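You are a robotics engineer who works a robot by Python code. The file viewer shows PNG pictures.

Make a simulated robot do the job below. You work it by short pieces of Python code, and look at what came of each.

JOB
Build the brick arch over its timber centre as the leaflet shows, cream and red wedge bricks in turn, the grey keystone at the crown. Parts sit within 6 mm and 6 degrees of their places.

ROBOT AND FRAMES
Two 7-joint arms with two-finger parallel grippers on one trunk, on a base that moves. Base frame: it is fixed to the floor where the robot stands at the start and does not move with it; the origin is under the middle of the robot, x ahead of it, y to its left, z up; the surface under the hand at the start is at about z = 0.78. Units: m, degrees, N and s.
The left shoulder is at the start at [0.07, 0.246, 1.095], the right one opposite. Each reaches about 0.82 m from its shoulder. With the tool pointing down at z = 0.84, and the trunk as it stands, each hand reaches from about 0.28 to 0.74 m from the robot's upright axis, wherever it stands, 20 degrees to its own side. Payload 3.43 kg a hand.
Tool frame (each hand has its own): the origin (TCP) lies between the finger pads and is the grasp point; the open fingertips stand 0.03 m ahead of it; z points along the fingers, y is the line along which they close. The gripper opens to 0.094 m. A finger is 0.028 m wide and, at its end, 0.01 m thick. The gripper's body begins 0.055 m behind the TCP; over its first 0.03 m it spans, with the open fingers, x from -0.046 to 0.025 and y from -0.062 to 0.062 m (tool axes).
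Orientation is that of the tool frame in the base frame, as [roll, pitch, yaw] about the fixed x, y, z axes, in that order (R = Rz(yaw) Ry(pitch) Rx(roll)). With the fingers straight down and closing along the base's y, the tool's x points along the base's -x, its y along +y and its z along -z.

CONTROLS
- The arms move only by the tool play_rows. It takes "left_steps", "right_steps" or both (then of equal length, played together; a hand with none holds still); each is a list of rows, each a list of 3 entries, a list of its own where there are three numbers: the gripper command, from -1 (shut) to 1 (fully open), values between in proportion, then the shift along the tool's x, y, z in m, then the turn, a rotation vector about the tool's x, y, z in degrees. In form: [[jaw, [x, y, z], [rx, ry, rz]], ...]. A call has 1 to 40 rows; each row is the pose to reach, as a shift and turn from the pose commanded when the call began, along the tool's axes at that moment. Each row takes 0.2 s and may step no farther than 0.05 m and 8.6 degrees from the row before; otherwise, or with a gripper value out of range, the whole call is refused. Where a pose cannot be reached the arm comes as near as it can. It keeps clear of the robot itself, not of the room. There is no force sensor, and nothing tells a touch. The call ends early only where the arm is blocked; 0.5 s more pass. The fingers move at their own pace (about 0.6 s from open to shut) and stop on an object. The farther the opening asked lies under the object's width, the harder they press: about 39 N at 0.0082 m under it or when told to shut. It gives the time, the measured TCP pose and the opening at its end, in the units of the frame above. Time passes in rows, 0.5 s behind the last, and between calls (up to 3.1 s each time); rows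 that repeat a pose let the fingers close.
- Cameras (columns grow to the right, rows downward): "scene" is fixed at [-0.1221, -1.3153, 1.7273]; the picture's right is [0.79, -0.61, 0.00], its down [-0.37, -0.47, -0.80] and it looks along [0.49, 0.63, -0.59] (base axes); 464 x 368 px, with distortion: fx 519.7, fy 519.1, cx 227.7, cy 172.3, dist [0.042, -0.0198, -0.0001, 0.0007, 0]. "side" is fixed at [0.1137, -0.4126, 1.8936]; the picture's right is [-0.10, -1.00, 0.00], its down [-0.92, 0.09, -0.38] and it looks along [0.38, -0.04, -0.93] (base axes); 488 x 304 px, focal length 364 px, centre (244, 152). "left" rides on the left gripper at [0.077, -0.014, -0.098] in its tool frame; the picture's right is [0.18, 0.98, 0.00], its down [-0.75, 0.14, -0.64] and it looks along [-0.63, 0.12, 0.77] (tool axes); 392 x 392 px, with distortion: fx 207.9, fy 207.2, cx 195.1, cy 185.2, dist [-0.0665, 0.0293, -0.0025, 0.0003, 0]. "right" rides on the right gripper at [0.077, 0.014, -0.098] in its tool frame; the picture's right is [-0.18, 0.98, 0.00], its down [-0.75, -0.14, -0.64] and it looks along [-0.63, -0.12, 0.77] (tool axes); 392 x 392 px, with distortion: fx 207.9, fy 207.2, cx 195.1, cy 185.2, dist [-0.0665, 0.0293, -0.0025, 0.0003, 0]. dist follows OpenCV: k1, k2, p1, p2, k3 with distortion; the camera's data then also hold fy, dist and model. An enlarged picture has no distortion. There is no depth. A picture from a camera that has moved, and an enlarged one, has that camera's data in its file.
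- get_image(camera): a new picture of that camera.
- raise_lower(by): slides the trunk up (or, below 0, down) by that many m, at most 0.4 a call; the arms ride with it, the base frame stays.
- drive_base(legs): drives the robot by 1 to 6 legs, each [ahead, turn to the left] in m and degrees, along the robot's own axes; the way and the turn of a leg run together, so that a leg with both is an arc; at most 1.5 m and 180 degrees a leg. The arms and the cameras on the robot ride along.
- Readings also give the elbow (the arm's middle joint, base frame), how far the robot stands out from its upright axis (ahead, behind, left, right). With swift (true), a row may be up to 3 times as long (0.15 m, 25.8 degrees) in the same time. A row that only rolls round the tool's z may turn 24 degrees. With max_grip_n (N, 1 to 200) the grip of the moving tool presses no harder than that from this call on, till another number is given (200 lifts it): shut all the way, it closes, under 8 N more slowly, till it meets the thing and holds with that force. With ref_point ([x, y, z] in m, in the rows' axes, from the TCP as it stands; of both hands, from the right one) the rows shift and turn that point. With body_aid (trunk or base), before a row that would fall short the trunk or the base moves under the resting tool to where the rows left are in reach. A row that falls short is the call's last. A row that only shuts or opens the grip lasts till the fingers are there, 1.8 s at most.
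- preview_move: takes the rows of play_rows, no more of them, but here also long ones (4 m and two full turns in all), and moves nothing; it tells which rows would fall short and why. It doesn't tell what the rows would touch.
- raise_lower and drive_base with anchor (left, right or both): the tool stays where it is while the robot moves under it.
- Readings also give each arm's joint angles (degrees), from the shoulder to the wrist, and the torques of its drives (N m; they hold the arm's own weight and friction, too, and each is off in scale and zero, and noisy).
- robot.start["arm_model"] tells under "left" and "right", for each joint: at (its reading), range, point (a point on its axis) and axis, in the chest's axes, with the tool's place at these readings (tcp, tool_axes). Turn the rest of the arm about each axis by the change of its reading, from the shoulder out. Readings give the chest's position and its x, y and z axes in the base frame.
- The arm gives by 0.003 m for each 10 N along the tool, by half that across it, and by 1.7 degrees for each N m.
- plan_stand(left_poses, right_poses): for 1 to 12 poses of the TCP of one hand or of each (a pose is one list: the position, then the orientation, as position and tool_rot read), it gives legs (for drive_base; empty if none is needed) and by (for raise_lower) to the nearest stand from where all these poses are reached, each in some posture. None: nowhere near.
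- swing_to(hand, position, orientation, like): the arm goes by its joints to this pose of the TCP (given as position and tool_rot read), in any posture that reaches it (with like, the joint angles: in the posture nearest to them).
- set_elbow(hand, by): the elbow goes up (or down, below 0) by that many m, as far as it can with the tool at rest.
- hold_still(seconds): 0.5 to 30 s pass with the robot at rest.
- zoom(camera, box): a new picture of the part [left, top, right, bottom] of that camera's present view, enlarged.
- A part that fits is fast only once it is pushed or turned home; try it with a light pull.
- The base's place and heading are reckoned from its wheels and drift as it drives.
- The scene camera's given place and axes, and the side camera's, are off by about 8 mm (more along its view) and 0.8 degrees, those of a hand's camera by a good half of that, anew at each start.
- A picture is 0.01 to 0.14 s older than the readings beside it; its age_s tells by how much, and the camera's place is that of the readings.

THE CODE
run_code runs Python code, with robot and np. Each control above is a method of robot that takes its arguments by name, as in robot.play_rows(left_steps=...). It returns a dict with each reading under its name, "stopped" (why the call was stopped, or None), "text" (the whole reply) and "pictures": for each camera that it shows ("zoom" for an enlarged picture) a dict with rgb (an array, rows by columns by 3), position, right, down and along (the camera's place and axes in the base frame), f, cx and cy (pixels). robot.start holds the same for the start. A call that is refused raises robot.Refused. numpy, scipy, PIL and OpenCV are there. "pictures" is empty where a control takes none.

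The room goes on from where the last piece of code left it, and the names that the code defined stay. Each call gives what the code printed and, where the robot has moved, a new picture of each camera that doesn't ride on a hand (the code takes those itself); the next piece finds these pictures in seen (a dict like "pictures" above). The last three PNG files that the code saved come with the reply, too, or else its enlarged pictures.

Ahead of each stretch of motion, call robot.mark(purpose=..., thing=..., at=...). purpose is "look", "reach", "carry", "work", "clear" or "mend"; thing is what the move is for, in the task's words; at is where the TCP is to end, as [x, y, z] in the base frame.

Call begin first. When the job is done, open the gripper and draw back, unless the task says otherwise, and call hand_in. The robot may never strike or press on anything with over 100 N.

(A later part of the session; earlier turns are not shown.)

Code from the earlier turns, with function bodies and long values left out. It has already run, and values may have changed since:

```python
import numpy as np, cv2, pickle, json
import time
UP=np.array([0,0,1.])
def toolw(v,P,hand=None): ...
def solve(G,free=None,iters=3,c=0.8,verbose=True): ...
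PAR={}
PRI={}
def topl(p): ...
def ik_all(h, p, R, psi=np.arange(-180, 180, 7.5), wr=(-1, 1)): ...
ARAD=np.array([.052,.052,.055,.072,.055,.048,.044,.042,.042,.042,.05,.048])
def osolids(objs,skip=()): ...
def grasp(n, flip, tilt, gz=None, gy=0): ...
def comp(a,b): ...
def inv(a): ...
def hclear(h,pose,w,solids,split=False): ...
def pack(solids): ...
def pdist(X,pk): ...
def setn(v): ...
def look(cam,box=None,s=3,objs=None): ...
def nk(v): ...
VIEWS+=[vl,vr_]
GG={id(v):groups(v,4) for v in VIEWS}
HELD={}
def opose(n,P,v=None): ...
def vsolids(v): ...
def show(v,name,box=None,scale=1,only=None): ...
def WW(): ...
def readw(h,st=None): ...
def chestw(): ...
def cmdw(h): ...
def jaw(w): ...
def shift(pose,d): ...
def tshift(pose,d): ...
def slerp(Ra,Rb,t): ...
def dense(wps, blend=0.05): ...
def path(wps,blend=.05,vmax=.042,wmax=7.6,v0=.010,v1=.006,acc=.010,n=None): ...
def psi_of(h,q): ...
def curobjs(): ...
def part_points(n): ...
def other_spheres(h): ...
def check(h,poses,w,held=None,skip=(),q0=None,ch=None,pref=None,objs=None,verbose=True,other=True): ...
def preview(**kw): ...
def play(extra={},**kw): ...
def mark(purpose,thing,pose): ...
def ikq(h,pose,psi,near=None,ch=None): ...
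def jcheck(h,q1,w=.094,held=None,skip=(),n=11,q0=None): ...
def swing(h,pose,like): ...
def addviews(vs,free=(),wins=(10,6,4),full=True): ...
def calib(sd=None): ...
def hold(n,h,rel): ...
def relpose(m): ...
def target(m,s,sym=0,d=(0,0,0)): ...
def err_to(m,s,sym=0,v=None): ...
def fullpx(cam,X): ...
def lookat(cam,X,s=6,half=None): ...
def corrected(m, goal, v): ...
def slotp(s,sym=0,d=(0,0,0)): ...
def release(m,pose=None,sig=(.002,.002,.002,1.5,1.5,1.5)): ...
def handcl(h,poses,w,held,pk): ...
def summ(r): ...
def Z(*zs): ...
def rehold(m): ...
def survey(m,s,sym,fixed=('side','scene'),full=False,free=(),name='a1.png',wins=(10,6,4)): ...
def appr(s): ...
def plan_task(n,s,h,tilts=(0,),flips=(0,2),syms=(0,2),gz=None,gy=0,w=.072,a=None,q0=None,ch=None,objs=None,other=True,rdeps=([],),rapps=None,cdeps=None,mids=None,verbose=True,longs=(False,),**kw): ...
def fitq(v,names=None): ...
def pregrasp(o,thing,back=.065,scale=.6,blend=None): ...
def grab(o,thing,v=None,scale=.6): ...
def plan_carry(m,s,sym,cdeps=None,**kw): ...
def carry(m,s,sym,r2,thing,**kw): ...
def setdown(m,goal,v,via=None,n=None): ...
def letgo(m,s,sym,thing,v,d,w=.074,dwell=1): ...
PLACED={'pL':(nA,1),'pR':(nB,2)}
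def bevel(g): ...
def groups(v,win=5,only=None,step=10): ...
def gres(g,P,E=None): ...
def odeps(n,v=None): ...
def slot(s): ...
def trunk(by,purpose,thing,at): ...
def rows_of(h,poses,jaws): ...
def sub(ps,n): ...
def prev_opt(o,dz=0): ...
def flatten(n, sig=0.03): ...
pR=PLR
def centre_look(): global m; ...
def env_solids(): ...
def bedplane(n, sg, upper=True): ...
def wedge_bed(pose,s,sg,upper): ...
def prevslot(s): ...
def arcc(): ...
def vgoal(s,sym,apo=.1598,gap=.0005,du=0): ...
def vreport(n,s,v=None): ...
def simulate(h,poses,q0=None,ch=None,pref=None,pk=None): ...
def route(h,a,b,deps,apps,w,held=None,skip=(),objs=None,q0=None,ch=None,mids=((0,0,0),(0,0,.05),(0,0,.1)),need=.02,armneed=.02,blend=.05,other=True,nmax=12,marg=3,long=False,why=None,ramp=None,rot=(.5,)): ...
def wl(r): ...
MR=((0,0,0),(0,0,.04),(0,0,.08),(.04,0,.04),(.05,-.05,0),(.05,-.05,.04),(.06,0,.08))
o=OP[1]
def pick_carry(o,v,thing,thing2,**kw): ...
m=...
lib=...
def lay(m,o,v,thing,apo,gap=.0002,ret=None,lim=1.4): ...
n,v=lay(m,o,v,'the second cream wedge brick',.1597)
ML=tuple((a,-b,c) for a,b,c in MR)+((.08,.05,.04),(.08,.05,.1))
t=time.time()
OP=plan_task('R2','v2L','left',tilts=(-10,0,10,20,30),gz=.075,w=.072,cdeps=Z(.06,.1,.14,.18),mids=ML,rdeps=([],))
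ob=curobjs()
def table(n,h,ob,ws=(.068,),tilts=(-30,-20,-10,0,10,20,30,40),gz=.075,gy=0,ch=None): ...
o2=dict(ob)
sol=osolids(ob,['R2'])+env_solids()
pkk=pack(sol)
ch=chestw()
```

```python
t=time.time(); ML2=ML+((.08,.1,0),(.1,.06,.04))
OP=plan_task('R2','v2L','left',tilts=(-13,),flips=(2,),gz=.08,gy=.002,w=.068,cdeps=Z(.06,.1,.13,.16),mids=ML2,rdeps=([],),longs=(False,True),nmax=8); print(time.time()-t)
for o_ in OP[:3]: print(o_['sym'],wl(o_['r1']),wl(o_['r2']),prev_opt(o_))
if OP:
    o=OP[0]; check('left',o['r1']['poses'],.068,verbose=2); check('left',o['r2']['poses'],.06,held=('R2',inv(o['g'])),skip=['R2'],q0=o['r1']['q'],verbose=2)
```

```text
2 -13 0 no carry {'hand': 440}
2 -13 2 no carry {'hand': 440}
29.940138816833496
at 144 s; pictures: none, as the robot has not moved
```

```python
src=open('lib17.py').read(); a=src.index('def route'); b=src.index('def wl')
lib=src[a:b].replace("ra,rb,sl=ramp or ((.05,.012,.3) if held else (.03,.075,.3))","ra,rb,sl=(ramp or CRAMP) if held else RRAMP")+"\nCRAMP=(.1,.012,.35); RRAMP=(.03,.075,.3)\n"; exec(lib); open('lib17.py','a').write(lib)
t=time.time()
OP=plan_task('R2','v2L','left',tilts=(-13,),flips=(2,),gz=.08,gy=.002,w=.068,cdeps=Z(.13,.16,.2),mids=ML2,rdeps=([],),longs=(False,True),nmax=8); print(time.time()-t)
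for o_ in OP[:3]: print(o_['sym'],wl(o_['r1']),wl(o_['r2']),prev_opt(o_))
if OP:
    o=OP[0]; check('left',o['r1']['poses'],.068,verbose=2); check('left',o['r2']['poses'],.06,held=('R2',inv(o['g'])),skip=['R2'],q0=o['r1']['q'],verbose=2)
```

```text
2 -13 0 no carry {'hand': 80, 'limit': 8, 'ik': 8}
#0 fl2 tilt-13 sym2 [ 5. 30. 12. 29.] 
     R n21 len0.39 arm35/32 oth313 marg35 jump6 psi52 q[96, 12, 48, 67, -34, -77, -117] 
     C n24 len0.45 arm35/32 oth313 marg36 jump7 psi68 q[107, 72, 45, 101, 26, -80, -96]
7.365947723388672
2 [[0.0, 0.28, 0.247], [0.055, 0.198, 0.313], [0.109, 0.116, 0.22], [0.109, 0.116, 0.08]] [[0.109, 0.116, 0.08], [0.109, 0.116, 0.21], [0.105, 0.224, 0.305], [0.0, 0.232, 0.32], [0.0, 0.226, 0.253]] every row is in reach
left   i fing body held  arm armW othr  psi marg jump   q
        0    3   63  999   89   89  460   70   44    2  123   74   36  100    6  -81  -83
        2   11   57  999  112  112  458   68   46    3  123   69   38   98    6  -83  -84
        4   28   58  999  101  101  453   65   47    5  123   59   41   95    6  -88  -87
        6   40   73  999  134  134  425   62   48    5  122   50   45   91    3  -92  -90
        8   40   88  999  162  138  397   59   49    5  121   41   48   87   -1  -95  -94
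       10   29   64  999  148  148  369   56   52    4  118   32   50   83   -7  -94 -100
       12   40   50  999  100  100  344   54   46    5  115   23   51   79  -16  -92 -106
       14   53   47  999   61   59  314   52   39    4  108   16   50   76  -26  -86 -112
       15   23   47  999   61   59  313   52   39    3  105   16   50   74  -29  -83 -113
       16    6   45  999   49   47  314   52   38    3  102   15   49   72  -31  -81 -115
       17    6   45  999   35   32  316   52   37    2  100   14   49   71  -32  -79 -116
       18    6   45  999   35   32  318   52   36    2   98   13   48   69  -33  -78 -117
       20    5   30  999   35   32  320   52   35    1   96   12   48   67  -34  -77 -117
left   i fing body held  arm armW othr  psi marg jump   q
        0    8   39    9   35   32  318   52   36    1   97   13   48   68  -33  -78 -117
        1   10   45   19   35   32  317   52   37    2   99   14   49   70  -32  -79 -116
        2   16   45   21   47   45  315   52   38    3  102   15   49   72  -31  -81 -115
        3   27   47   21   61   59  313   52   39    4  106   16   50   74  -29  -84 -113
        4   57   52   19   63   62  318   53   40    4  109   17   51   76  -25  -88 -111
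        6   49   63   47  108  108  363   56   47    6  111   24   52   73  -12  -96 -108
        8   41   81   35  148  139  391   58   53    6  111   30   53   70    0 -103 -103
       10   41   69   24  134  128  417   60   56    5  111   36   53   69   11 -108  -98
       12   50   69   24  113  113  437   63   57    4  111   44   52   73   18 -107  -92
       14   63   68   32  108  108  448   66   58    5  112   53   51   81   22 -102  -88
       16   74   66   36  124  124  455   70   52    5  114   64   50   92   23  -93  -86
       18   76   63   38  102  102  459   73   43    4  115   73   47  101   23  -85  -85
       20   43   38   20   65   65  458   71   41    4  112   75   44  103   25  -81  -91
       22   22   33    9   61   60  454   68   43    2  108   73   45  101   26  -80  -95
       23   17   31    6   56   55  453   68   43    1  107   72   45  101   26  -80  -96
at 144 s; pictures: scene, side
```

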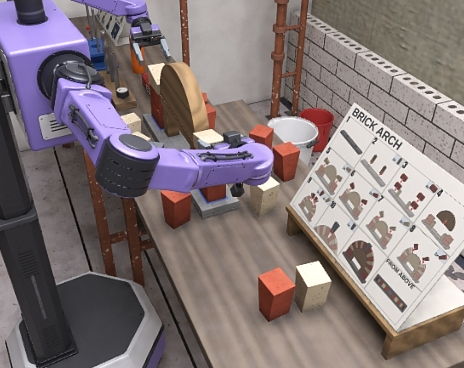

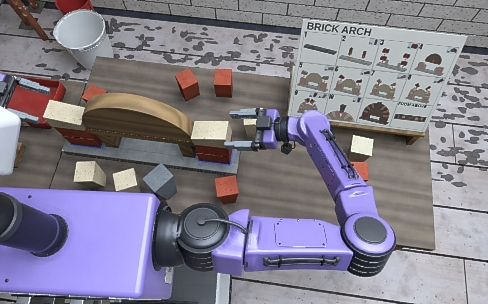

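```python
OP=plan_task('R2','v2L','left',tilts=(-13,),flips=(2,),syms=(2,),gz=.08,gy=.002,w=.068,cdeps=Z(.13,.16,.2),mids=ML2,rdeps=([pR@[0,.008,.04]],),nmax=8)
o=OP[0]; print(wl(o['r1'])); check('left',o['r1']['poses'][:8],np.interp(np.arange(8),[0,4],[.08,.068]))
v=pregrasp(o,'the first red wedge brick',back=.06)
```

```text
#0 fl2 tilt-13 sym2 [ 5. 30. 12. 29.] 
     R n21 len0.41 arm36/32 oth317 marg35 jump7 psi50 q[97, 12, 46, 67, -32, -76, -119] 
     C n24 len0.45 arm35/33 oth313 marg35 jump7 psi67 q[109, 72, 42, 101, 27, -80, -97]
[[0.0, 0.28, 0.247], [0.0, 0.288, 0.287], [0.106, 0.203, 0.272], [0.132, 0.118, 0.177], [0.109, 0.116, 0.08]]
left   i fing body held  arm armW othr  psi marg jump   q
        0   11   71  999   93   93  460   71   44    2  125   76   36  100    6  -81  -81
        1   21   80  999  109  109  461   73   44    3  126   77   37  100    6  -84  -78
        2   31   75  999  127  127  459   72   44    4  126   73   38   98    7  -86  -78
        3   30   68  999  135  135  457   68   46    6  124   67   40   95    9  -87  -82
        4   28   61  999  125  123  453   65   49    7  121   60   42   91    9  -89  -85
        5   25   57  999  102  102  449   63   51    6  119   54   44   87    9  -92  -88
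        6   22   53  999  104  104  444   61   54    6  116   48   46   82    8  -94  -91
        7   20   54  999  114  114  429   59   55    6  115   42   47   78    7  -95  -94
min clear [  7.  53. 999.  55.  52. 317.] psi 50.0
left t 148.1 stop None err mm [-0.4 -1.4 -1.4] deg [ 0.07 -0.03 -0.01] w 0.0682 psi 49 q [103.2, 12.2, 46.9, 68.6, -26.5, -82.3, -117.1] chest z 1.2148
n 516 med 0.488 inl 0.808
{'P1@s': (21, 0.54), 'P2@s': (33, 0.24), 'P3@s': (1, 2.16), 'P4@s': (29, 0.2), 'R1': (138, 0.45), 'R2': (131, 0.5), 'C2': (2, 2.16), 'C3': (9, 0.5), 'K': (5, 0.38), 'A@s': (33, 0.78), 'B@s': (30, 0.79), 'PL': (84, 0.38)}
at 148 s; pictures: scene, side, a1.png
```

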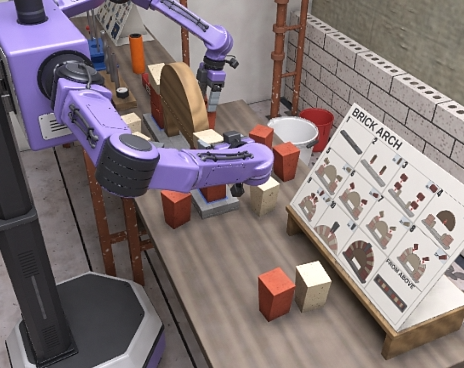

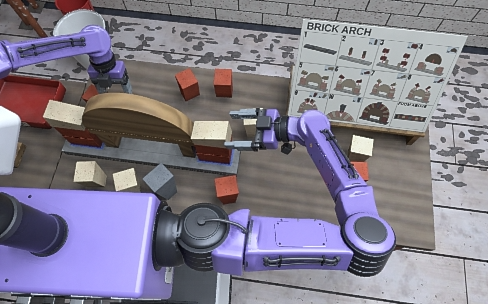

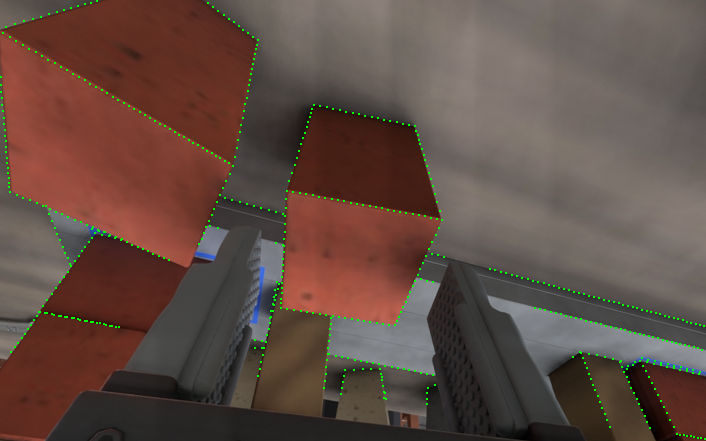

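```python
ob=curobjs(); pk=comp(ob['R2'],o['g']); e=toolw(v,PAR); print(topl(e[0]),topl(pk[0]),(cmdw('left')[0]-e[0])*1000)
s1=osolids({'R1':ob['R1']})
for nm,wps in(('straight',[e,pk]),('via',[e,shift(pk,[0,0,.045]),pk])):
    D=dense(wps,.01)[::4]+[pk]; print(nm,[round(hclear('left',p,.068,s1)*1000,1) for p in D])
```

```text
[0.1236 0.1179 0.1379] [0.1095 0.1159 0.08  ] [-0.8566 -0.4589  0.5962]
straight [np.float64(6.9), np.float64(8.5), np.float64(8.3), np.float64(8.0), np.float64(3.6), np.float64(3.8), np.float64(5.2), np.float64(4.9), np.float64(5.3)]
via [np.float64(6.9), np.float64(7.2), np.float64(7.7), np.float64(8.2), np.float64(8.7), np.float64(9.2), np.float64(9.7), np.float64(10.3), np.float64(9.4), np.float64(10.7), np.float64(11.8), np.float64(10.6), np.float64(11.2), np.float64(8.7), np.float64(6.2), np.float64(6.7), np.float64(5.3), np.float64(5.8), np.float64(4.4), np.float64(4.9), np.float64(5.3)]
at 148 s; pictures: none, as the robot has not moved
```

```python
lib=r'''
def grab(o,thing,v=None,scale=.6):
    h=o['h']; n=o['n']; pk=comp(opose(n,PAR),o['g']); c=cmdw(h); goal=shift(pk,o.get('bias',[0,0,0]))
    if v is not None: e=toolw(v,PAR); goal=(goal[0]+(c[0]-e[0])*.7,pk[1])
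    ps=path([c]+[shift(goal,d) for d in o.get('via',[])]+[goal],blend=.012,acc=.005 if 'via' in o else .01); Lc=check(h,ps,o['w'],verbose=False); print('min clear',Lc[:,1:7].min(0).round())
    t_=preview(**{h:(ps,jaw(o['w']))})
    if not t_.startswith('every'): print(t_); return None
    mark('reach',thing,pk); r=play(**{h:(ps+[goal,goal],[jaw(o['w'])]*(len(ps)+1)+[-1])})
    m=hold(n,h,inv(o['g'])); v=look(h); addviews([v],free=['o_'+m],full=False); print(m,'in hand',(PAR['o_'+m][:3]-PRI['o_'+m][0][:3])*1000,PAR['o_'+m][3:],fitq(v)); show(v,'a2.png',scale=scale); return m
'''
open('lib17.py','a').write(lib); exec(lib)
o['via']=[UP*.045]; o['bias']=pR@[0,-.0006,0]
m,v,ws=pick_carry(o,v,'the first red wedge brick','the first red wedge brick onto the left haunch',cdeps=Z(.13,.16,.2),mids=ML2)
```

```text
min clear [  5.  31. 999.  35.  32. 314.]
left t 150.7 stop None err mm [-0.  -0.9 -2.2] deg [ 0.07 -0.03 -0.01] w 0.0601 psi 49 q [97.5, 10.7, 44.7, 67.8, -31.0, -74.9, -119.0] chest z 1.2148
n 245 med 0.396 inl 0.808
R2@h in hand [-0.2547 -0.0359 -0.7791] [0.1793 0.0331 0.0626] {'P2@s': (2, 0.28), 'P4@s': (8, 0.09), 'R1': (38, 0.27), 'R2@h': (146, 0.39), 'B@s': (8, 1.13), 'PL': (43, 0.37)}
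n24 len0.45 arm35/32 oth312 marg34 jump7 psi66 q[110, 71, 41, 101, 28, -80, -98] clear [  9.  30.   6.  35.  32. 312.] [[0.109, 0.115, 0.08], [0.109, 0.115, 0.21], [0.104, 0.223, 0.305], [-0.0, 0.232, 0.319], [-0.0, 0.225, 0.253]] every row is in reach
left t 156.0 stop None err mm [ 0.3  0.3 -1.5] deg [ 0.35 -0.03  0.1 ] w 0.0601 psi 66 q [111.1, 71.4, 39.3, 101.8, 27.7, -79.2, -98.0] chest z 1.2125
n 183 med 0.16 inl 0.984
hand only [-0.88  2.87  4.63] [ 0.36  0.12 -0.01] | all [-0.89  3.03  4.56] [ 0.39  0.08 -0.01] | in hand [0.0196 0.     0.0765 0.1997 0.0529 0.0364]
v2L gap in/out 4.95 5.19 apo 165.41 | off nominal: u -0.9 rad 4.5 tan 3.5 ang 0.40 [{'R2@hx': (65, 0.3)}, {'R2@hx': (102, 0.26)}, {'R2@hx': (55, 0.23)}]
at 156 s; pictures: scene, side, a2.png, a1.png, a3.png
```

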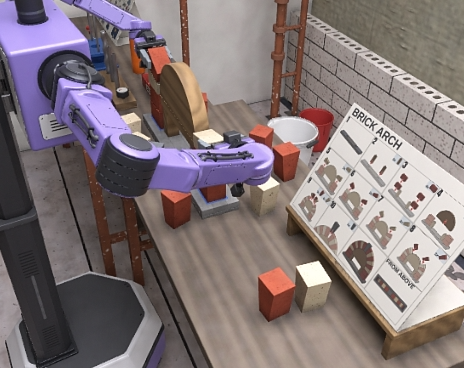

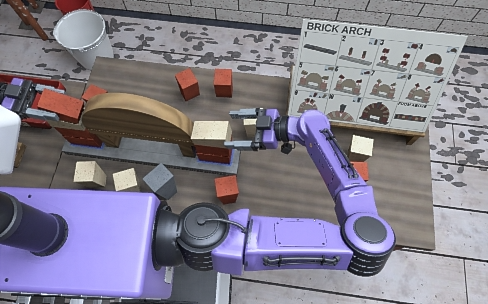

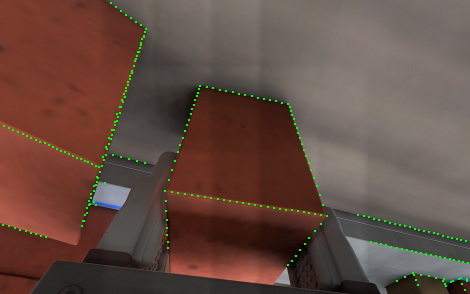

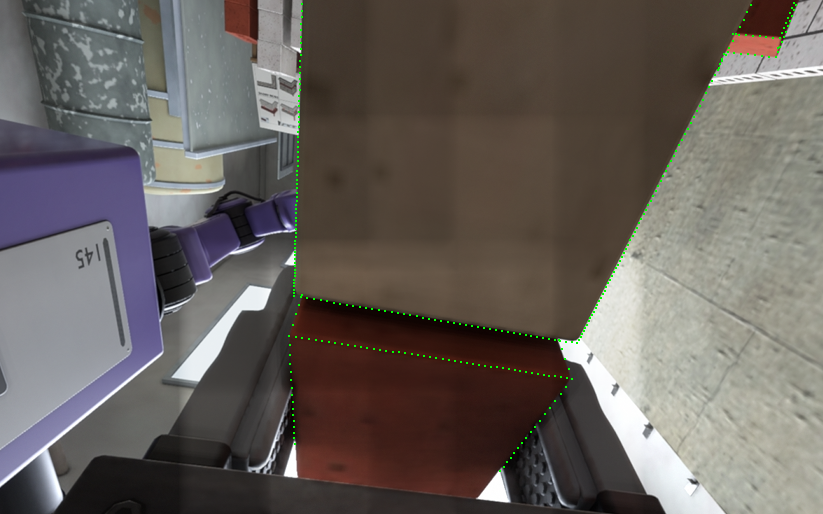

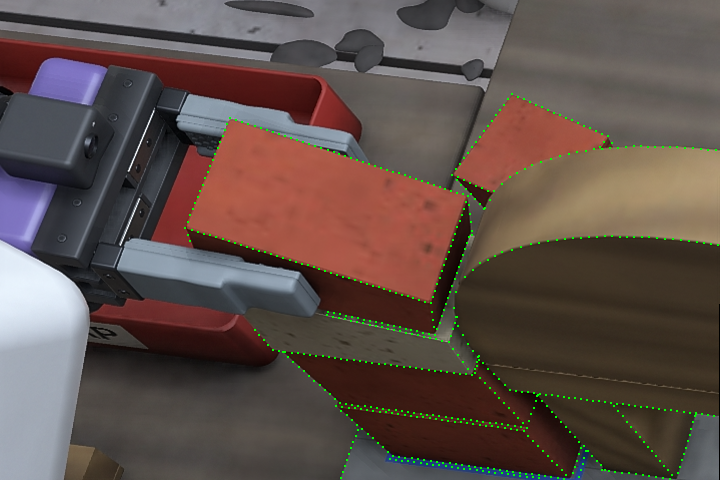

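```python
n,v=lay(m,o,v,'the first red wedge brick',.1600,ret=[-cmdw('left')[1][:,2]*.068+UP*.015])
ob=curobjs(); table('R3','right',ob,(.074,),tilts=(-30,-20,-10,0,10,20,30))
```

```text
left t 156.9 stop None err mm [0.4 0.5 0.5] deg [ 0.07 -0.05 -0.03] w 0.0601 psi 65 q [109.7, 70.3, 39.6, 101.2, 28.8, -78.9, -99.7] chest z 1.2125
n 188 med 0.343 inl 0.755
v2L gap in/out 1.17 0.66 apo 160.34 | off nominal: u 0.6 rad -0.6 tan -0.0 ang 0.11
min clear [ 14.  34. 999.  39.  39. 456.]
left t 158.9 stop None err mm [-0.  -0.2  0.1] deg [ 0.18 -0.05 -0.02] w 0.0803 psi 67 q [114.2, 75.3, 39.0, 94.2, 30.0, -92.7, -89.3] chest z 1.2133
n 924 med 0.268 inl 0.937
R2@s v2L [ 0.37 -0.88 -0.64] [-0.18 -0.22 -0.02] [{'R2@s': (89, 0.39)}, {'R2@s': (106, 0.21)}, {'R2@s': (61, 0.18)}]
v2L gap in/out 0.83 0.08 apo 159.90 | off nominal: u 0.3 rad -1.1 tan -0.4 ang 0.28
R3 0 -30 wrist [ 0.15 -0.14  0.24] fing [28] body 14 arm 0:38 15:33 30:35 45:34 60:31 75:25 90:16 105:-3
R3 0 -20 wrist [ 0.17 -0.12  0.25] fing [32] body 21 arm 0:47 15:46 30:46 45:45 60:44 75:41 90:32 105:7
R3 0 -10 wrist [ 0.2  -0.1   0.26] fing [37] body 27 arm 0:38 15:44 30:48 45:50 60:49 75:46 90:39 105:11
R3 0 0 wrist [ 0.22 -0.08  0.26] fing [42] body 30 arm 0:43 15:50 30:53 45:54 60:52 75:48 90:40 105:31
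R3 0 10 wrist [ 0.25 -0.06  0.26] fing [42] body 35 arm -
R3 0 20 wrist [ 0.28 -0.04  0.25] fing [41] body 41 arm -
R3 0 30 wrist [ 0.3  -0.02  0.24] fing [40] body 47 arm -
R3 2 -30 wrist [ 0.3  -0.02  0.24] fing [40] body 40 arm -
R3 2 -20 wrist [ 0.28 -0.04  0.25] fing [41] body 39 arm -
R3 2 -10 wrist [ 0.25 -0.06  0.26] fing [42] body 36 arm -
R3 2 0 wrist [ 0.22 -0.08  0.26] fing [42] body 30 arm 30:53 45:54 60:52 75:48 90:40 105:31
R3 2 10 wrist [ 0.2  -0.1   0.26] fing [37] body 23 arm 45:50 60:49 75:46 90:39 105:11
R3 2 20 wrist [ 0.17 -0.12  0.25] fing [32] body 14 arm 0:47 30:46 45:45 60:44 75:41 90:32 105:7
R3 2 30 wrist [ 0.15 -0.14  0.24] fing [28] body 4 arm 0:38 15:33 30:35 45:34 60:31 75:25 90:16 105:-3
at 159 s; pictures: scene, side, a2.png
```

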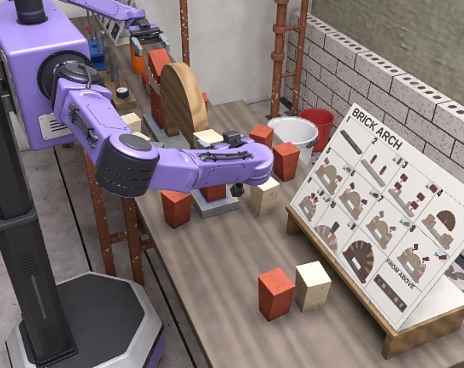

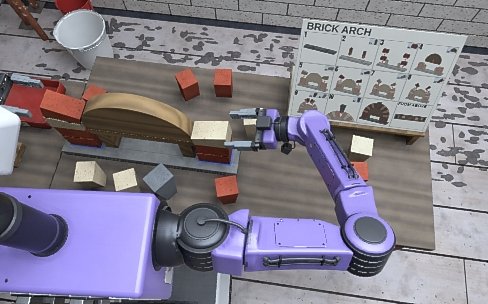

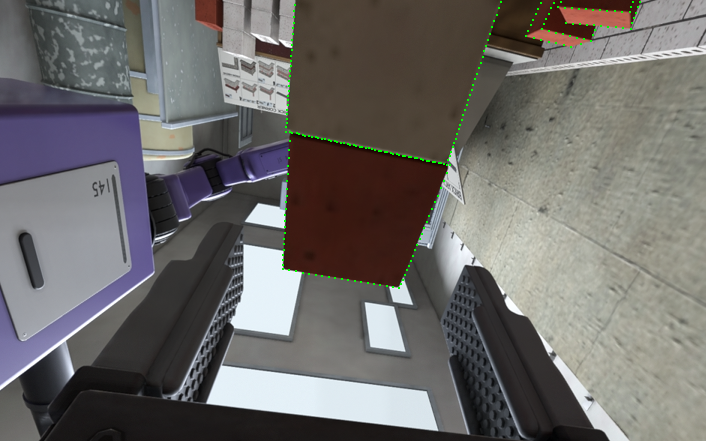

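```python
o2=dict(ob); o2['R3']=slotp('v2R'); 
print('C5 at step 7'); table('C5','right',o2,(.074,),tilts=(-20,0,20,30))
o2['C5']=slotp('v3R')
for dz in(0,.04):
    print('R4 at step 8, trunk',dz); table('R4','right',o2,(.074,),tilts=(-30,-20,-10,0),gz=.08,ch=shift(chestw(),[0,0,dz]))
t=time.time(); MR2=MR+((.08,-.05,.04),(.08,-.1,0),(.1,-.06,.04))
OP=plan_task('R3','v2R','right',tilts=(-20,-10),flips=(0,),gz=.074,w=.074,cdeps=Z(.06,.1,.14,.18),mids=MR2,rdeps=([pR@[0,-.008,.04]],),nmax=8); print(time.time()-t)
for o_ in OP[:3]: print(o_['tl'],o_['sym'],wl(o_['r1']),wl(o_['r2']),prev_opt(o_))
```

```text
C5 at step 7
C5 0 -20 wrist [ 0.13 -0.38  0.25] fing [20] body 10 arm 0:31 15:33 30:33 45:33 60:33 75:33 90:33 105:33
C5 0 0 wrist [ 0.12 -0.31  0.26] fing [23] body 19 arm 0:33 15:26 30:20 45:17 60:15 75:14 90:14 105:13
C5 0 20 wrist [ 0.1  -0.25  0.25] fing [29] body 13 arm 0:-6 15:-8 30:0 45:0 60:-1 75:-1 90:-1 105:-1
C5 0 30 wrist [ 0.1  -0.22  0.24] fing [29] body 10 arm 0:-13 15:-13 30:-14 45:-15 60:-15 75:-13 90:-15 105:-19
C5 2 -20 wrist [ 0.1  -0.25  0.25] fing [29] body 17 arm 0:-6 15:-8 30:0 45:0 60:-1 75:-1 90:-1 105:-1
C5 2 0 wrist [ 0.12 -0.31  0.26] fing [23] body 33 arm 0:33 15:26 30:20 45:17 60:15 75:14 90:14 105:13
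C5 2 20 wrist [ 0.13 -0.38  0.25] fing [20] body 19 arm 0:31 15:33 30:33 45:33 60:33 75:33 90:33 105:33
C5 2 30 wrist [ 0.13 -0.41  0.24] fing [20] body 6 arm 0:18 15:21 30:21 45:21 60:21 75:21 90:21 105:21
R4 at step 8, trunk 0
R4 0 -30 wrist [ 0.15 -0.2   0.24] fing [49] body 64 arm 0:4 15:7 30:8 45:19 60:16 75:12 90:7 105:1
R4 0 -20 wrist [ 0.18 -0.2   0.26] fing [48] body 75 arm 0:12 15:26 30:25 45:23 60:21 75:23 90:16 105:4
R4 0 -10 wrist [ 0.21 -0.2   0.27] fing [49] body 90 arm 0:21 15:25 30:34 45:31 60:39 75:38 90:31 105:12
R4 0 0 wrist [ 0.25 -0.2   0.27] fing [50] body 108 arm 0:12 15:29 30:38 45:32 60:36 75:32 90:28 105:20
R4 2 -30 wrist [ 0.34 -0.19  0.24] fing [49] body 110 arm -
R4 2 -20 wrist [ 0.31 -0.19  0.26] fing [48] body 126 arm -
R4 2 -10 wrist [ 0.28 -0.19  0.27] fing [49] body 131 arm 0:-13 15:-9 30:-6 45:-5 60:-7 75:-13 90:-18 105:-22
R4 2 0 wrist [ 0.25 -0.2   0.27] fing [50] body 135 arm 0:12 15:29 30:38 45:32 60:36 75:32 90:28 105:20
R4 at step 8, trunk 0.04
R4 0 -30 wrist [ 0.15 -0.2   0.24] fing [49] body 64 arm 0:9 15:10 30:12 45:17 60:17 75:12 90:6 105:0
R4 0 -20 wrist [ 0.18 -0.2   0.26] fing [48] body 75 arm 0:13 15:29 30:28 45:25 60:21 75:21 90:17 105:6
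R4 0 -10 wrist [ 0.21 -0.2   0.27] fing [49] body 90 arm 0:23 15:25 30:37 45:28 60:35 75:37 90:32 105:23
R4 0 0 wrist [ 0.25 -0.2   0.27] fing [50] body 108 arm 0:13 15:26 30:37 45:26 60:32 75:31 90:26 105:21
R4 2 -30 wrist [ 0.34 -0.19  0.24] fing [49] body 110 arm -
R4 2 -20 wrist [ 0.31 -0.19  0.26] fing [48] body 126 arm -
R4 2 -10 wrist [ 0.28 -0.19  0.27] fing [49] body 131 arm -
R4 2 0 wrist [ 0.25 -0.2   0.27] fing [50] body 135 arm 0:13 15:26 30:37 45:26 60:32 75:31 90:26 105:21
#0 fl0 tilt-20 sym2 [32. 20.  9. 19.] 
     R n18 len0.45 arm39/31 oth325 marg30 jump15 psi70 q[86, 23, 65, 70, -78, -51, 33] 
     C n19 len0.49 arm43/36 oth323 marg26 jump15 psi76 q[63, 88, 86, 114, 22, -69, -103]
#1 fl0 tilt-10 sym2 [37. 26. 12. 22.] 
     R n19 len0.46 arm49/42 oth317 marg30 jump13 psi63 q[88, 15, 59, 59, -60, -61, 27] 
     C n19 len0.49 arm55/49 oth317 marg23 jump12 psi78 q[68, 90, 86, 118, 8, -62, -94]
#2 fl0 tilt-20 sym0 [32. 20.  9. 30.] 
     R n18 len0.45 arm39/31 oth325 marg30 jump15 psi70 q[86, 23, 65, 70, -78, -51, 33] 
     C n26 len0.49 arm43/36 oth322 marg17 jump7 psi87 q[112, 91, 57, 127, -35, -63, 130]
#3 fl0 tilt-10 sym0 [37. 26.  9. 28.] 
     R n19 len0.46 arm49/42 oth317 marg30 jump13 psi63 q[88, 15, 59, 59, -60, -61, 27] 
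     C n26 len0.49 arm54/49 oth317 marg19 jump7 psi86 q[124, 93, 41, 124, -24, -61, 117]
6.180331230163574
-20 2 [[-0.001, -0.29, 0.236], [-0.001, -0.298, 0.276], [0.142, -0.196, 0.248], [0.205, -0.093, 0.14], [0.224, -0.079, 0.074]] [[0.224, -0.079, 0.074], [0.224, -0.079, 0.134], [0.162, -0.203, 0.265], [-0.0, -0.228, 0.316], [0.0, -0.221, 0.249]] every row is in reach
-10 2 [[-0.001, -0.29, 0.236], [-0.001, -0.298, 0.276], [0.147, -0.192, 0.25], [0.215, -0.086, 0.143], [0.224, -0.079, 0.074]] [[0.224, -0.079, 0.074], [0.224, -0.079, 0.134], [0.162, -0.203, 0.265], [-0.0, -0.228, 0.316], [0.0, -0.221, 0.249]] every row is in reach
-20 0 [[-0.001, -0.29, 0.236], [-0.001, -0.298, 0.276], [0.142, -0.196, 0.248], [0.205, -0.093, 0.14], [0.224, -0.079, 0.074]] [[0.224, -0.079, 0.074], [0.224, -0.079, 0.134], [0.162, -0.203, 0.265], [-0.0, -0.228, 0.316], [0.0, -0.221, 0.249]] every row is in reach
at 159 s; pictures: scene, side
```

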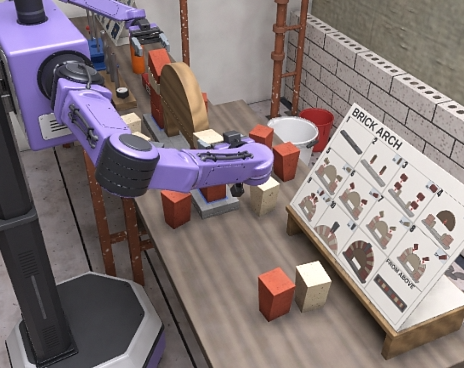

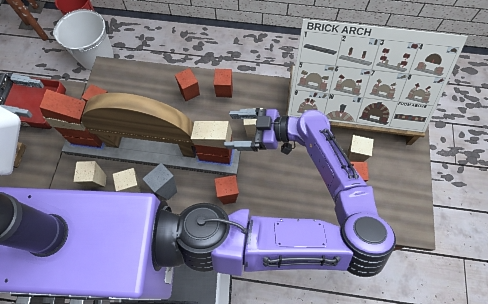

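```python
o=OP[1]; v=pregrasp(o,'the second red wedge brick',back=.065)
```

```text
min clear [  9.  27. 999.  59.  45. 316.] psi 82.0
right t 162.7 stop None err mm [-0.9  0.4  0.3] deg [-0.03 -0.24  0.1 ] w 0.0744 psi 80 q [87.6, 24.5, 76.2, 71.2, -68.4, -77.4, 37.7] chest z 1.212
n 264 med 0.506 inl 0.765
{'R3': (123, 0.45), 'R4': (140, 0.58)}
at 163 s; pictures: scene, side, a1.png
```

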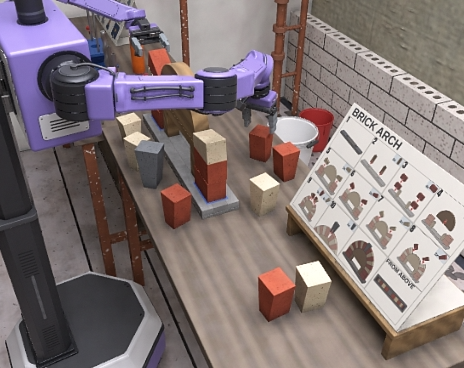

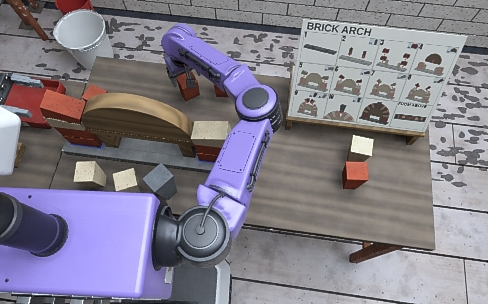

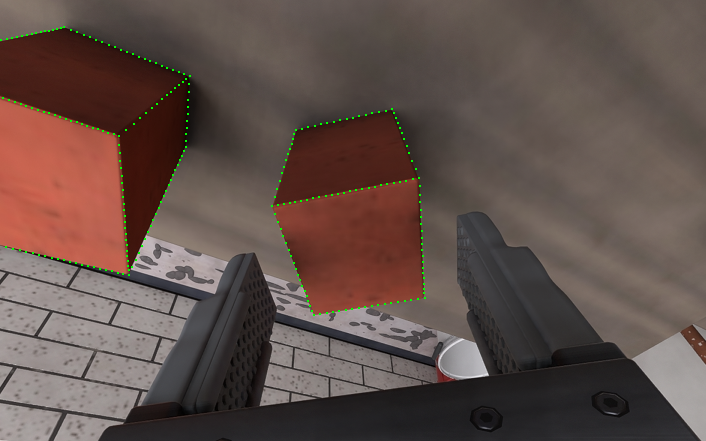

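```python
L=check('right',path([cmdw('right'),comp(opose('R3',PAR),o['g'])]),.074,verbose=False); print(L[:,1:7].min(0))
if L[:,4].min()>30:
    m,v,ws=pick_carry(o,v,'the second red wedge brick','the second red wedge brick onto the right haunch',cdeps=Z(.08,.1,.14,.18),mids=MR2)
```

```text
[  8.9674  25.7838 999.      43.5998  21.3777 316.8766]
min clear [  8.  26. 999.  44.  22. 317.]
right t 165.2 stop None err mm [-0.7 -0.1 -1.2] deg [-0.07 -0.15  0.1 ] w 0.0605 psi 81 q [78.9, 18.0, 76.3, 58.9, -73.1, -70.6, 30.8] chest z 1.2164
n 233 med 0.287 inl 0.734
R3@h in hand [-0.6003 -0.0729 -0.5757] [-0.1468  0.2267  0.0457] {'R3@h': (119, 0.28), 'R4': (99, 0.14)}
n20 len0.50 arm49/25 oth316 marg25 jump20 psi78 q[75, 90, 78, 118, 8, -62, -95] clear [ 16.  24.   5.  49.  25. 316.] [[0.225, -0.079, 0.074], [0.225, -0.079, 0.174], [0.153, -0.166, 0.279], [-0.0, -0.253, 0.303], [-0.0, -0.22, 0.248]] every row is in reach
right t 169.8 stop None err mm [-1.6 -1.1  0.3] deg [ 0.03  0.01 -0.28] w 0.0605 psi 78 q [65.5, 90.1, 87.8, 117.6, 8.1, -62.2, -94.9] chest z 1.2159
n 129 med 0.216 inl 0.938
hand only [-0.1  -2.42  6.05] [ 0.03  0.   -0.15] | all [ 0.02 -2.54  6.28] [ 0.21  0.04 -0.23] | in hand [ 0.0119 -0.0002  0.0722 -0.0955  0.0529  0.1315]
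v2R gap in/out 6.96 6.44 apo 163.39 | off nominal: u -0.2 rad 4.6 tan 4.8 ang 0.31 [{'R3@hx': (30, 0.45)}, {'R3@hx': (79, 0.36)}, {'R3@hx': (19, 0.17)}]
at 170 s; pictures: scene, side, a2.png, a1.png, a3.png
```

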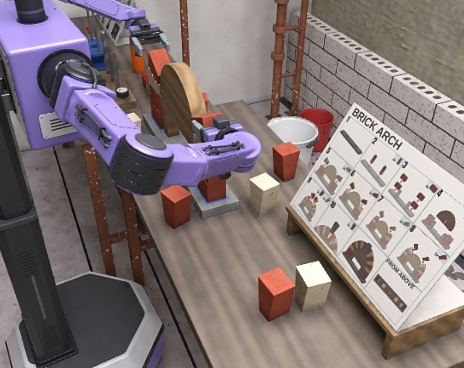

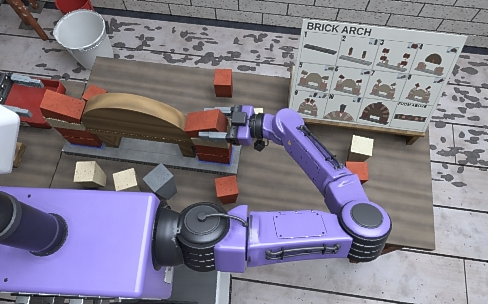

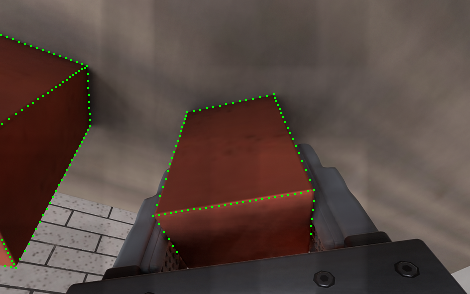

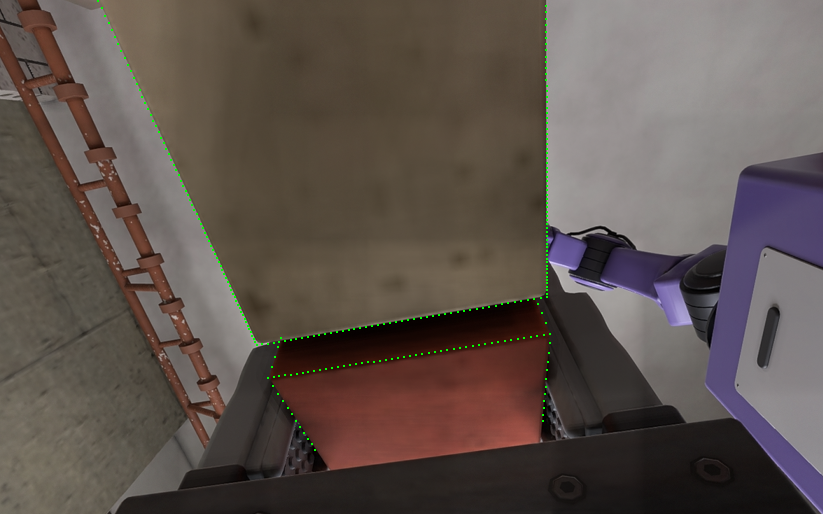

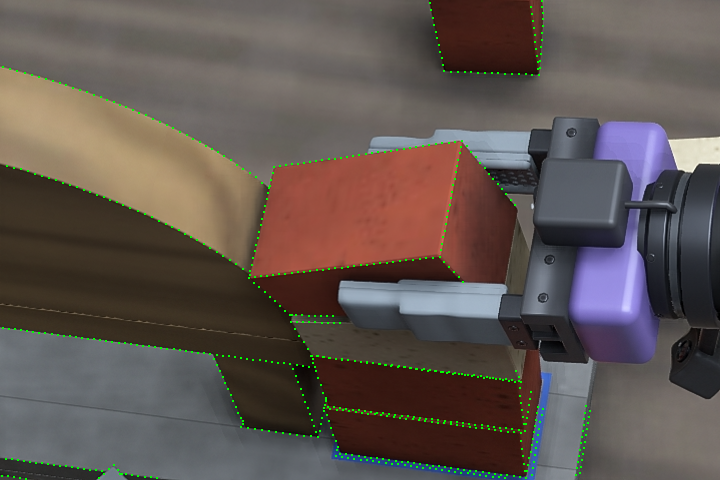

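```python
n,v=lay(m,o,v,'the second red wedge brick',.1596,ret=[-cmdw('right')[1][:,2]*.074+UP*.015])
calib(solve(sum(GG.values(),[]),iters=2)); print(PAR['s_wedge'])
for s in('v1L','v2L','v1R','v2R'): print(vreport(PLACED[s][0],s))
ob=curobjs(); table('C2','left',ob,(.074,),tilts=(-20,-10,0,10,20),gz=.072); table('C3','left',ob,(.074,),tilts=(-20,0,20),gz=.072)
```

```text
right t 170.9 stop None err mm [-1.  -0.5  0.8] deg [ 0.28 -0.24 -0.29] w 0.0605 psi 77 q [65.2, 89.4, 87.1, 117.1, 8.1, -61.8, -96.2] chest z 1.216
n 102 med 0.332 inl 0.853
v2R gap in/out 1.98 1.56 apo 158.82 | off nominal: u -0.9 rad 0.0 tan 0.4 ang 0.24
not seated
n 39258 med 0.253 inl 0.911
cam_left [-0.002   0.0003  0.0029  0.0804 -0.045  -0.0635] [0.0002 0.0002 0.0002 0.0204 0.0209 0.023 ]
cam_right [-0.0032 -0.0046 -0.0016 -0.4635 -0.2389  0.115 ] [0.0002 0.0002 0.0002 0.0181 0.0213 0.0205]
W1 [ 0.0015 -0.0046  0.     -0.014  -0.0025 -0.3365] [0.0005 0.0005 0.0004 0.014  0.0151 0.0419]
zt [0.7805] [0.0004]
o_PL [  0.605   -0.155  -13.8002] [0.0005 0.0005 0.044 ]
[0.0378 0.0622 0.0555 0.0994]
v1L gap in/out 0.52 0.33 apo 160.22 | off nominal: u -0.9 rad -0.7 tan -0.1 ang 0.08
v2L gap in/out 0.53 0.06 apo 159.82 | off nominal: u 0.3 rad -1.0 tan -0.5 ang 0.26
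v1R gap in/out 0.73 0.34 apo 160.38 | off nominal: u -0.2 rad 1.4 tan -0.3 ang 0.17
Traceback (most recent call last):
  File "code101", line 4, in <module>
    for s in('v1L','v2L','v1R','v2R'): print(vreport(PLACED[s][0],s))
                                                     ~~~~~~^^^
KeyError: 'v2R'
at 171 s; pictures: scene, side, a2.png
```

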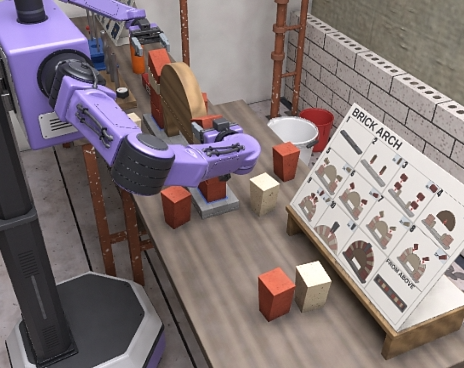

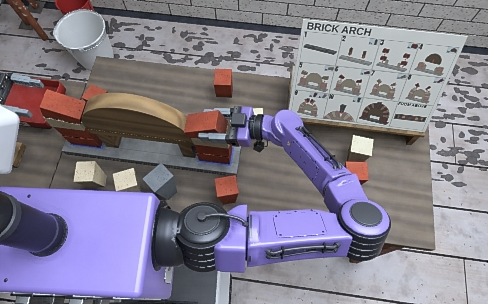

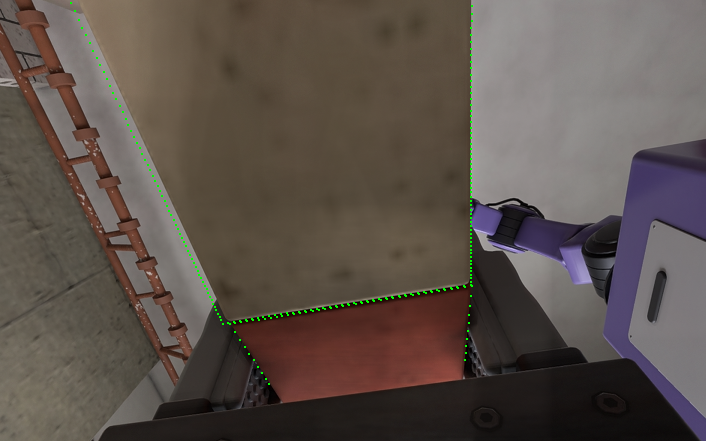

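```python
lib=r'''
def refit(m,v,wins=(24,16,10,6,4)):
    X=opose(m,PAR,v)[0]+opose(m,PAR,v)[1][:,2]*.04; ws=[lookat(c,X,6,(60,40) if c=='side' else (50,50)) for c in('side','scene')]
    k='n%d%s'%(v['st']['id'],HELD[m])
    for win in wins:
        Gn=groups(v,win)+sum([groups(w,min(win,6)) for w in ws],[]); solve(Gn,free=[k],c=max(.8,win/5),verbose=False,iters=2)
    for x in [v]+ws:
        GG[id(x)]=groups(x,4)
        if not any(x is y for y in VIEWS): VIEWS.append(x)
    return ws
def setdown(m,goal,v,via=None,n=None):
    h=HELD[m]; fin=corrected(m,goal,v); c=cmdw(h)
    wps=[c,fin] if via is None else [c]+[shift(fin,d) for d in via]+[fin]
    ps=path(wps,blend=.004,v0=.004,v1=.002,acc=.002,n=n); play(**{h:(ps,-1)})
    v=look(h); global WS; WS=refit(m,v); return v
'''
open('lib17.py','a').write(lib); exec(lib)
ws=refit(m,v); print(vreport(m,'v2R',v),[fitq(x) for x in [v]+ws]); show(v,'a1.png',scale=.7); show(ws[0],'a2.png',scale=1.5);
```

```text
v2R gap in/out 1.04 0.65 apo 160.01 | off nominal: u -0.5 rad 1.0 tan -0.7 ang 0.29 [{'R3@hx': (53, 3.15), 'C4@s': (108, 0.11)}, {'P3@s': (50, 0.54), 'P4@s': (52, 0.35), 'R3@hx': (79, 0.46), 'R4': (21, 0.15), 'C4@s': (28, 0.28), 'K': (2, 0.77), 'B@s': (16, 0.23), 'PL': (42, 0.07), 'CB@s': (69, 0.14)}, {'P1@s': (15, 0.3), 'P2@s': (4, 0.95), 'R1': (19, 0.44), 'R2@s': (7, 0.23), 'R3@hx': (19, 0.15), 'C1@s': (8, 1.16), 'A@s': (10, 0.32), 'CB@s': (71, 0.19)}]
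at 171 s; pictures: a1.png, a2.png
```

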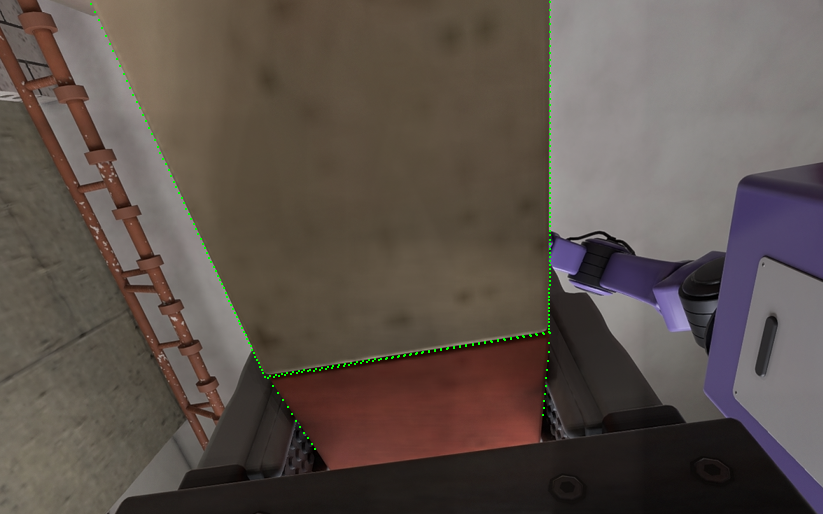

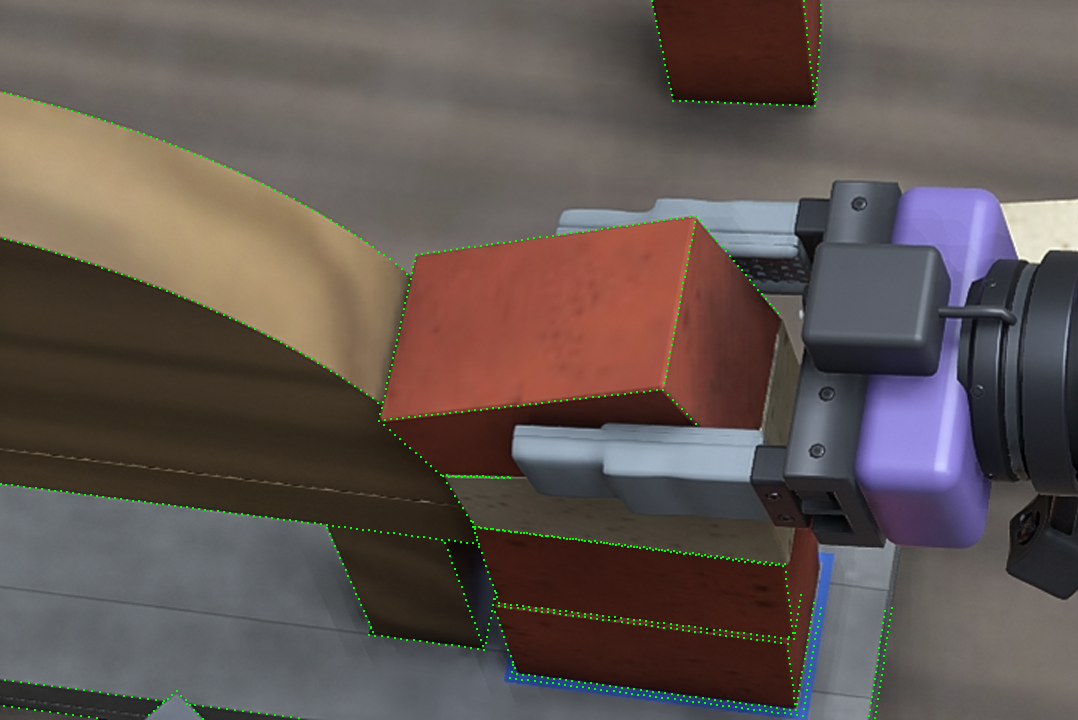

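```python
src=open('lib13.py').read(); a=src.index('def letgo'); b=src.index("def fitq")
lib=src[a:b].replace("wins=(8,5,4)","wins=(12,8,5,4)"); exec(lib); open('lib17.py','a').write(lib)
n=letgo(m,'v2R',o['sym'],'the second red wedge brick',v,[-cmdw('right')[1][:,2]*.074+UP*.015],w=.08); print(vreport(n,'v2R'))
ob=curobjs(); table('C2','left',ob,(.074,),tilts=(-20,-10,0,10,20),gz=.072); table('C3','left',ob,(.074,),tilts=(-20,0,20),gz=.072)
```

```text
min clear [ 12.  28. 999. 104. 104. 454.]
right t 173.0 stop None err mm [-1.3 -1.8  0.2] deg [-0.08 -0.02 -0.01] w 0.0806 psi 76 q [68.8, 97.1, 88.1, 112.1, 13.1, -78.1, -87.7] chest z 1.2159
n 789 med 0.265 inl 0.963
R3@s v2R [-0.16 -0.84 -0.27] [ 0.46 -0.29 -0.08] [{'R3@s': (89, 0.31)}, {'R3@s': (107, 0.47)}, {'R3@s': (26, 0.26)}]
v2R gap in/out 0.96 0.11 apo 159.69 | off nominal: u -0.3 rad 0.7 tan -0.9 ang 0.55
C2 0 -20 wrist [-0.2   0.14  0.25] fing [27] body 24 arm 
C2 0 -10 wrist [-0.16  0.15  0.26] fing [24] body 24 arm 30:65 45:54 60:66 75:77 90:81 105:52
C2 0 0 wrist [-0.13  0.15  0.26] fing [21] body 27 arm 15:54 30:54 45:50 60:54 75:54 90:54 105:46
C2 0 10 wrist [-0.1   0.16  0.26] fing [23] body 29 arm 0:15 15:22 30:22 45:22 60:22 75:22 90:22 105:22
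C2 0 20 wrist [-0.07  0.16  0.25] fing [22] body 12 arm 0:-15 15:-8 30:-8 45:-8 60:-8 75:-8 90:-8 105:-8
C2 2 -20 wrist [-0.07  0.16  0.25] fing [22] body -34 arm 15:-8 30:-8 45:-8 60:-8 75:-8 90:-8 105:-8
C2 2 -10 wrist [-0.1   0.16  0.26] fing [23] body -21 arm 15:22 30:22 45:22 60:22 75:22 90:22 105:22
C2 2 0 wrist [-0.13  0.15  0.26] fing [21] body -3 arm 15:54 30:54 45:50 60:54 75:54 90:54 105:46
C2 2 10 wrist [-0.16  0.15  0.26] fing [24] body 17 arm 15:76 30:65 45:54 60:66 75:77 90:81 105:52
C2 2 20 wrist [-0.2   0.14  0.25] fing [27] body 23 arm 
C3 0 -20 wrist [-0.17  0.09  0.25] fing [34] body 25 arm 30:65 45:59 60:44 75:42 90:49 105:44
C3 0 0 wrist [-0.14  0.03  0.26] fing [38] body 5 arm 30:57 45:49 60:47 75:27 90:14 105:41
C3 0 20 wrist [-0.11 -0.03  0.25] fing [27] body -10 arm 30:41 45:31 60:26 75:12 90:-7 105:14
C3 2 -20 wrist [-0.11 -0.03  0.25] fing [27] body -5 arm 30:41 45:31 60:26 75:12 90:-7 105:14
C3 2 0 wrist [-0.14  0.03  0.26] fing [38] body 22 arm 30:57 45:49 60:47 75:27 90:14 105:41
C3 2 20 wrist [-0.17  0.09  0.25] fing [34] body 15 arm 30:65 45:59 60:44 75:42 90:49 105:44
at 173 s; pictures: scene, side, a2.png
```

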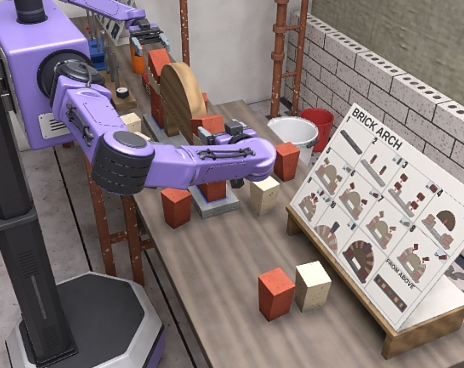

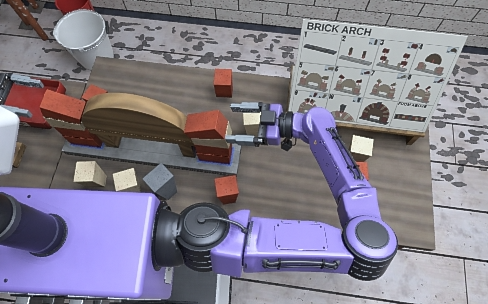

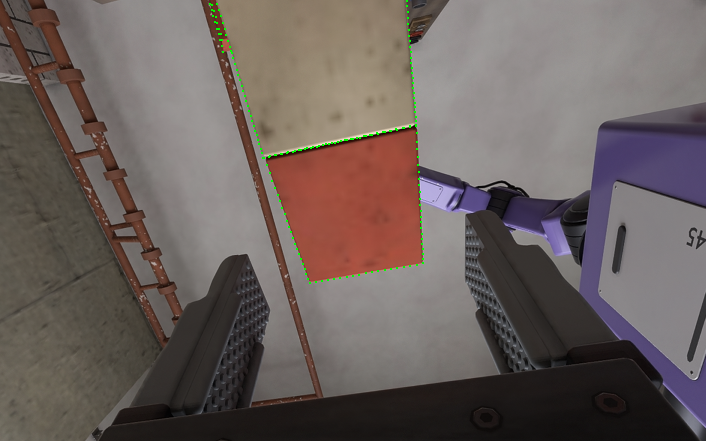

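```python
t=time.time(); MF=((0,0,0),(0,0,.04),(0,.06,0),(-.04,.06,0),(-.04,.1,-.03),(-.06,.06,-.03),(-.02,.12,0),(-.06,.12,-.04),(-.03,.16,-.03),(-.06,.16,0))
OP=plan_task('C2','v3L','left',tilts=(0,5),flips=(0,),gz=.072,w=.076,cdeps=Z(.04,.06,.09)+[[UP*.035,UP*.05+pR@[0,.06,0]]],mids=MF,rdeps=([],[pR@[0,.02,0]]),rapps=Z(.075,.09)+[[UP*.085+pR@[0,.1,0],UP*.075]],longs=(False,True),nmax=10,ramp=(.04,.012,.35),rot=(.5,.3,.7)); print(time.time()-t)
for o_ in OP[:3]: print(o_['tl'],o_['sym'],wl(o_['r1']),wl(o_['r2']),prev_opt(o_))
```

```text
0 0 no reach {'hand': 234, 'ik': 10}
0 5 no reach {'hand': 237, 'limit': 2, 'ik': 8}
21.28825616836548
at 173 s; pictures: none, as the robot has not moved
```

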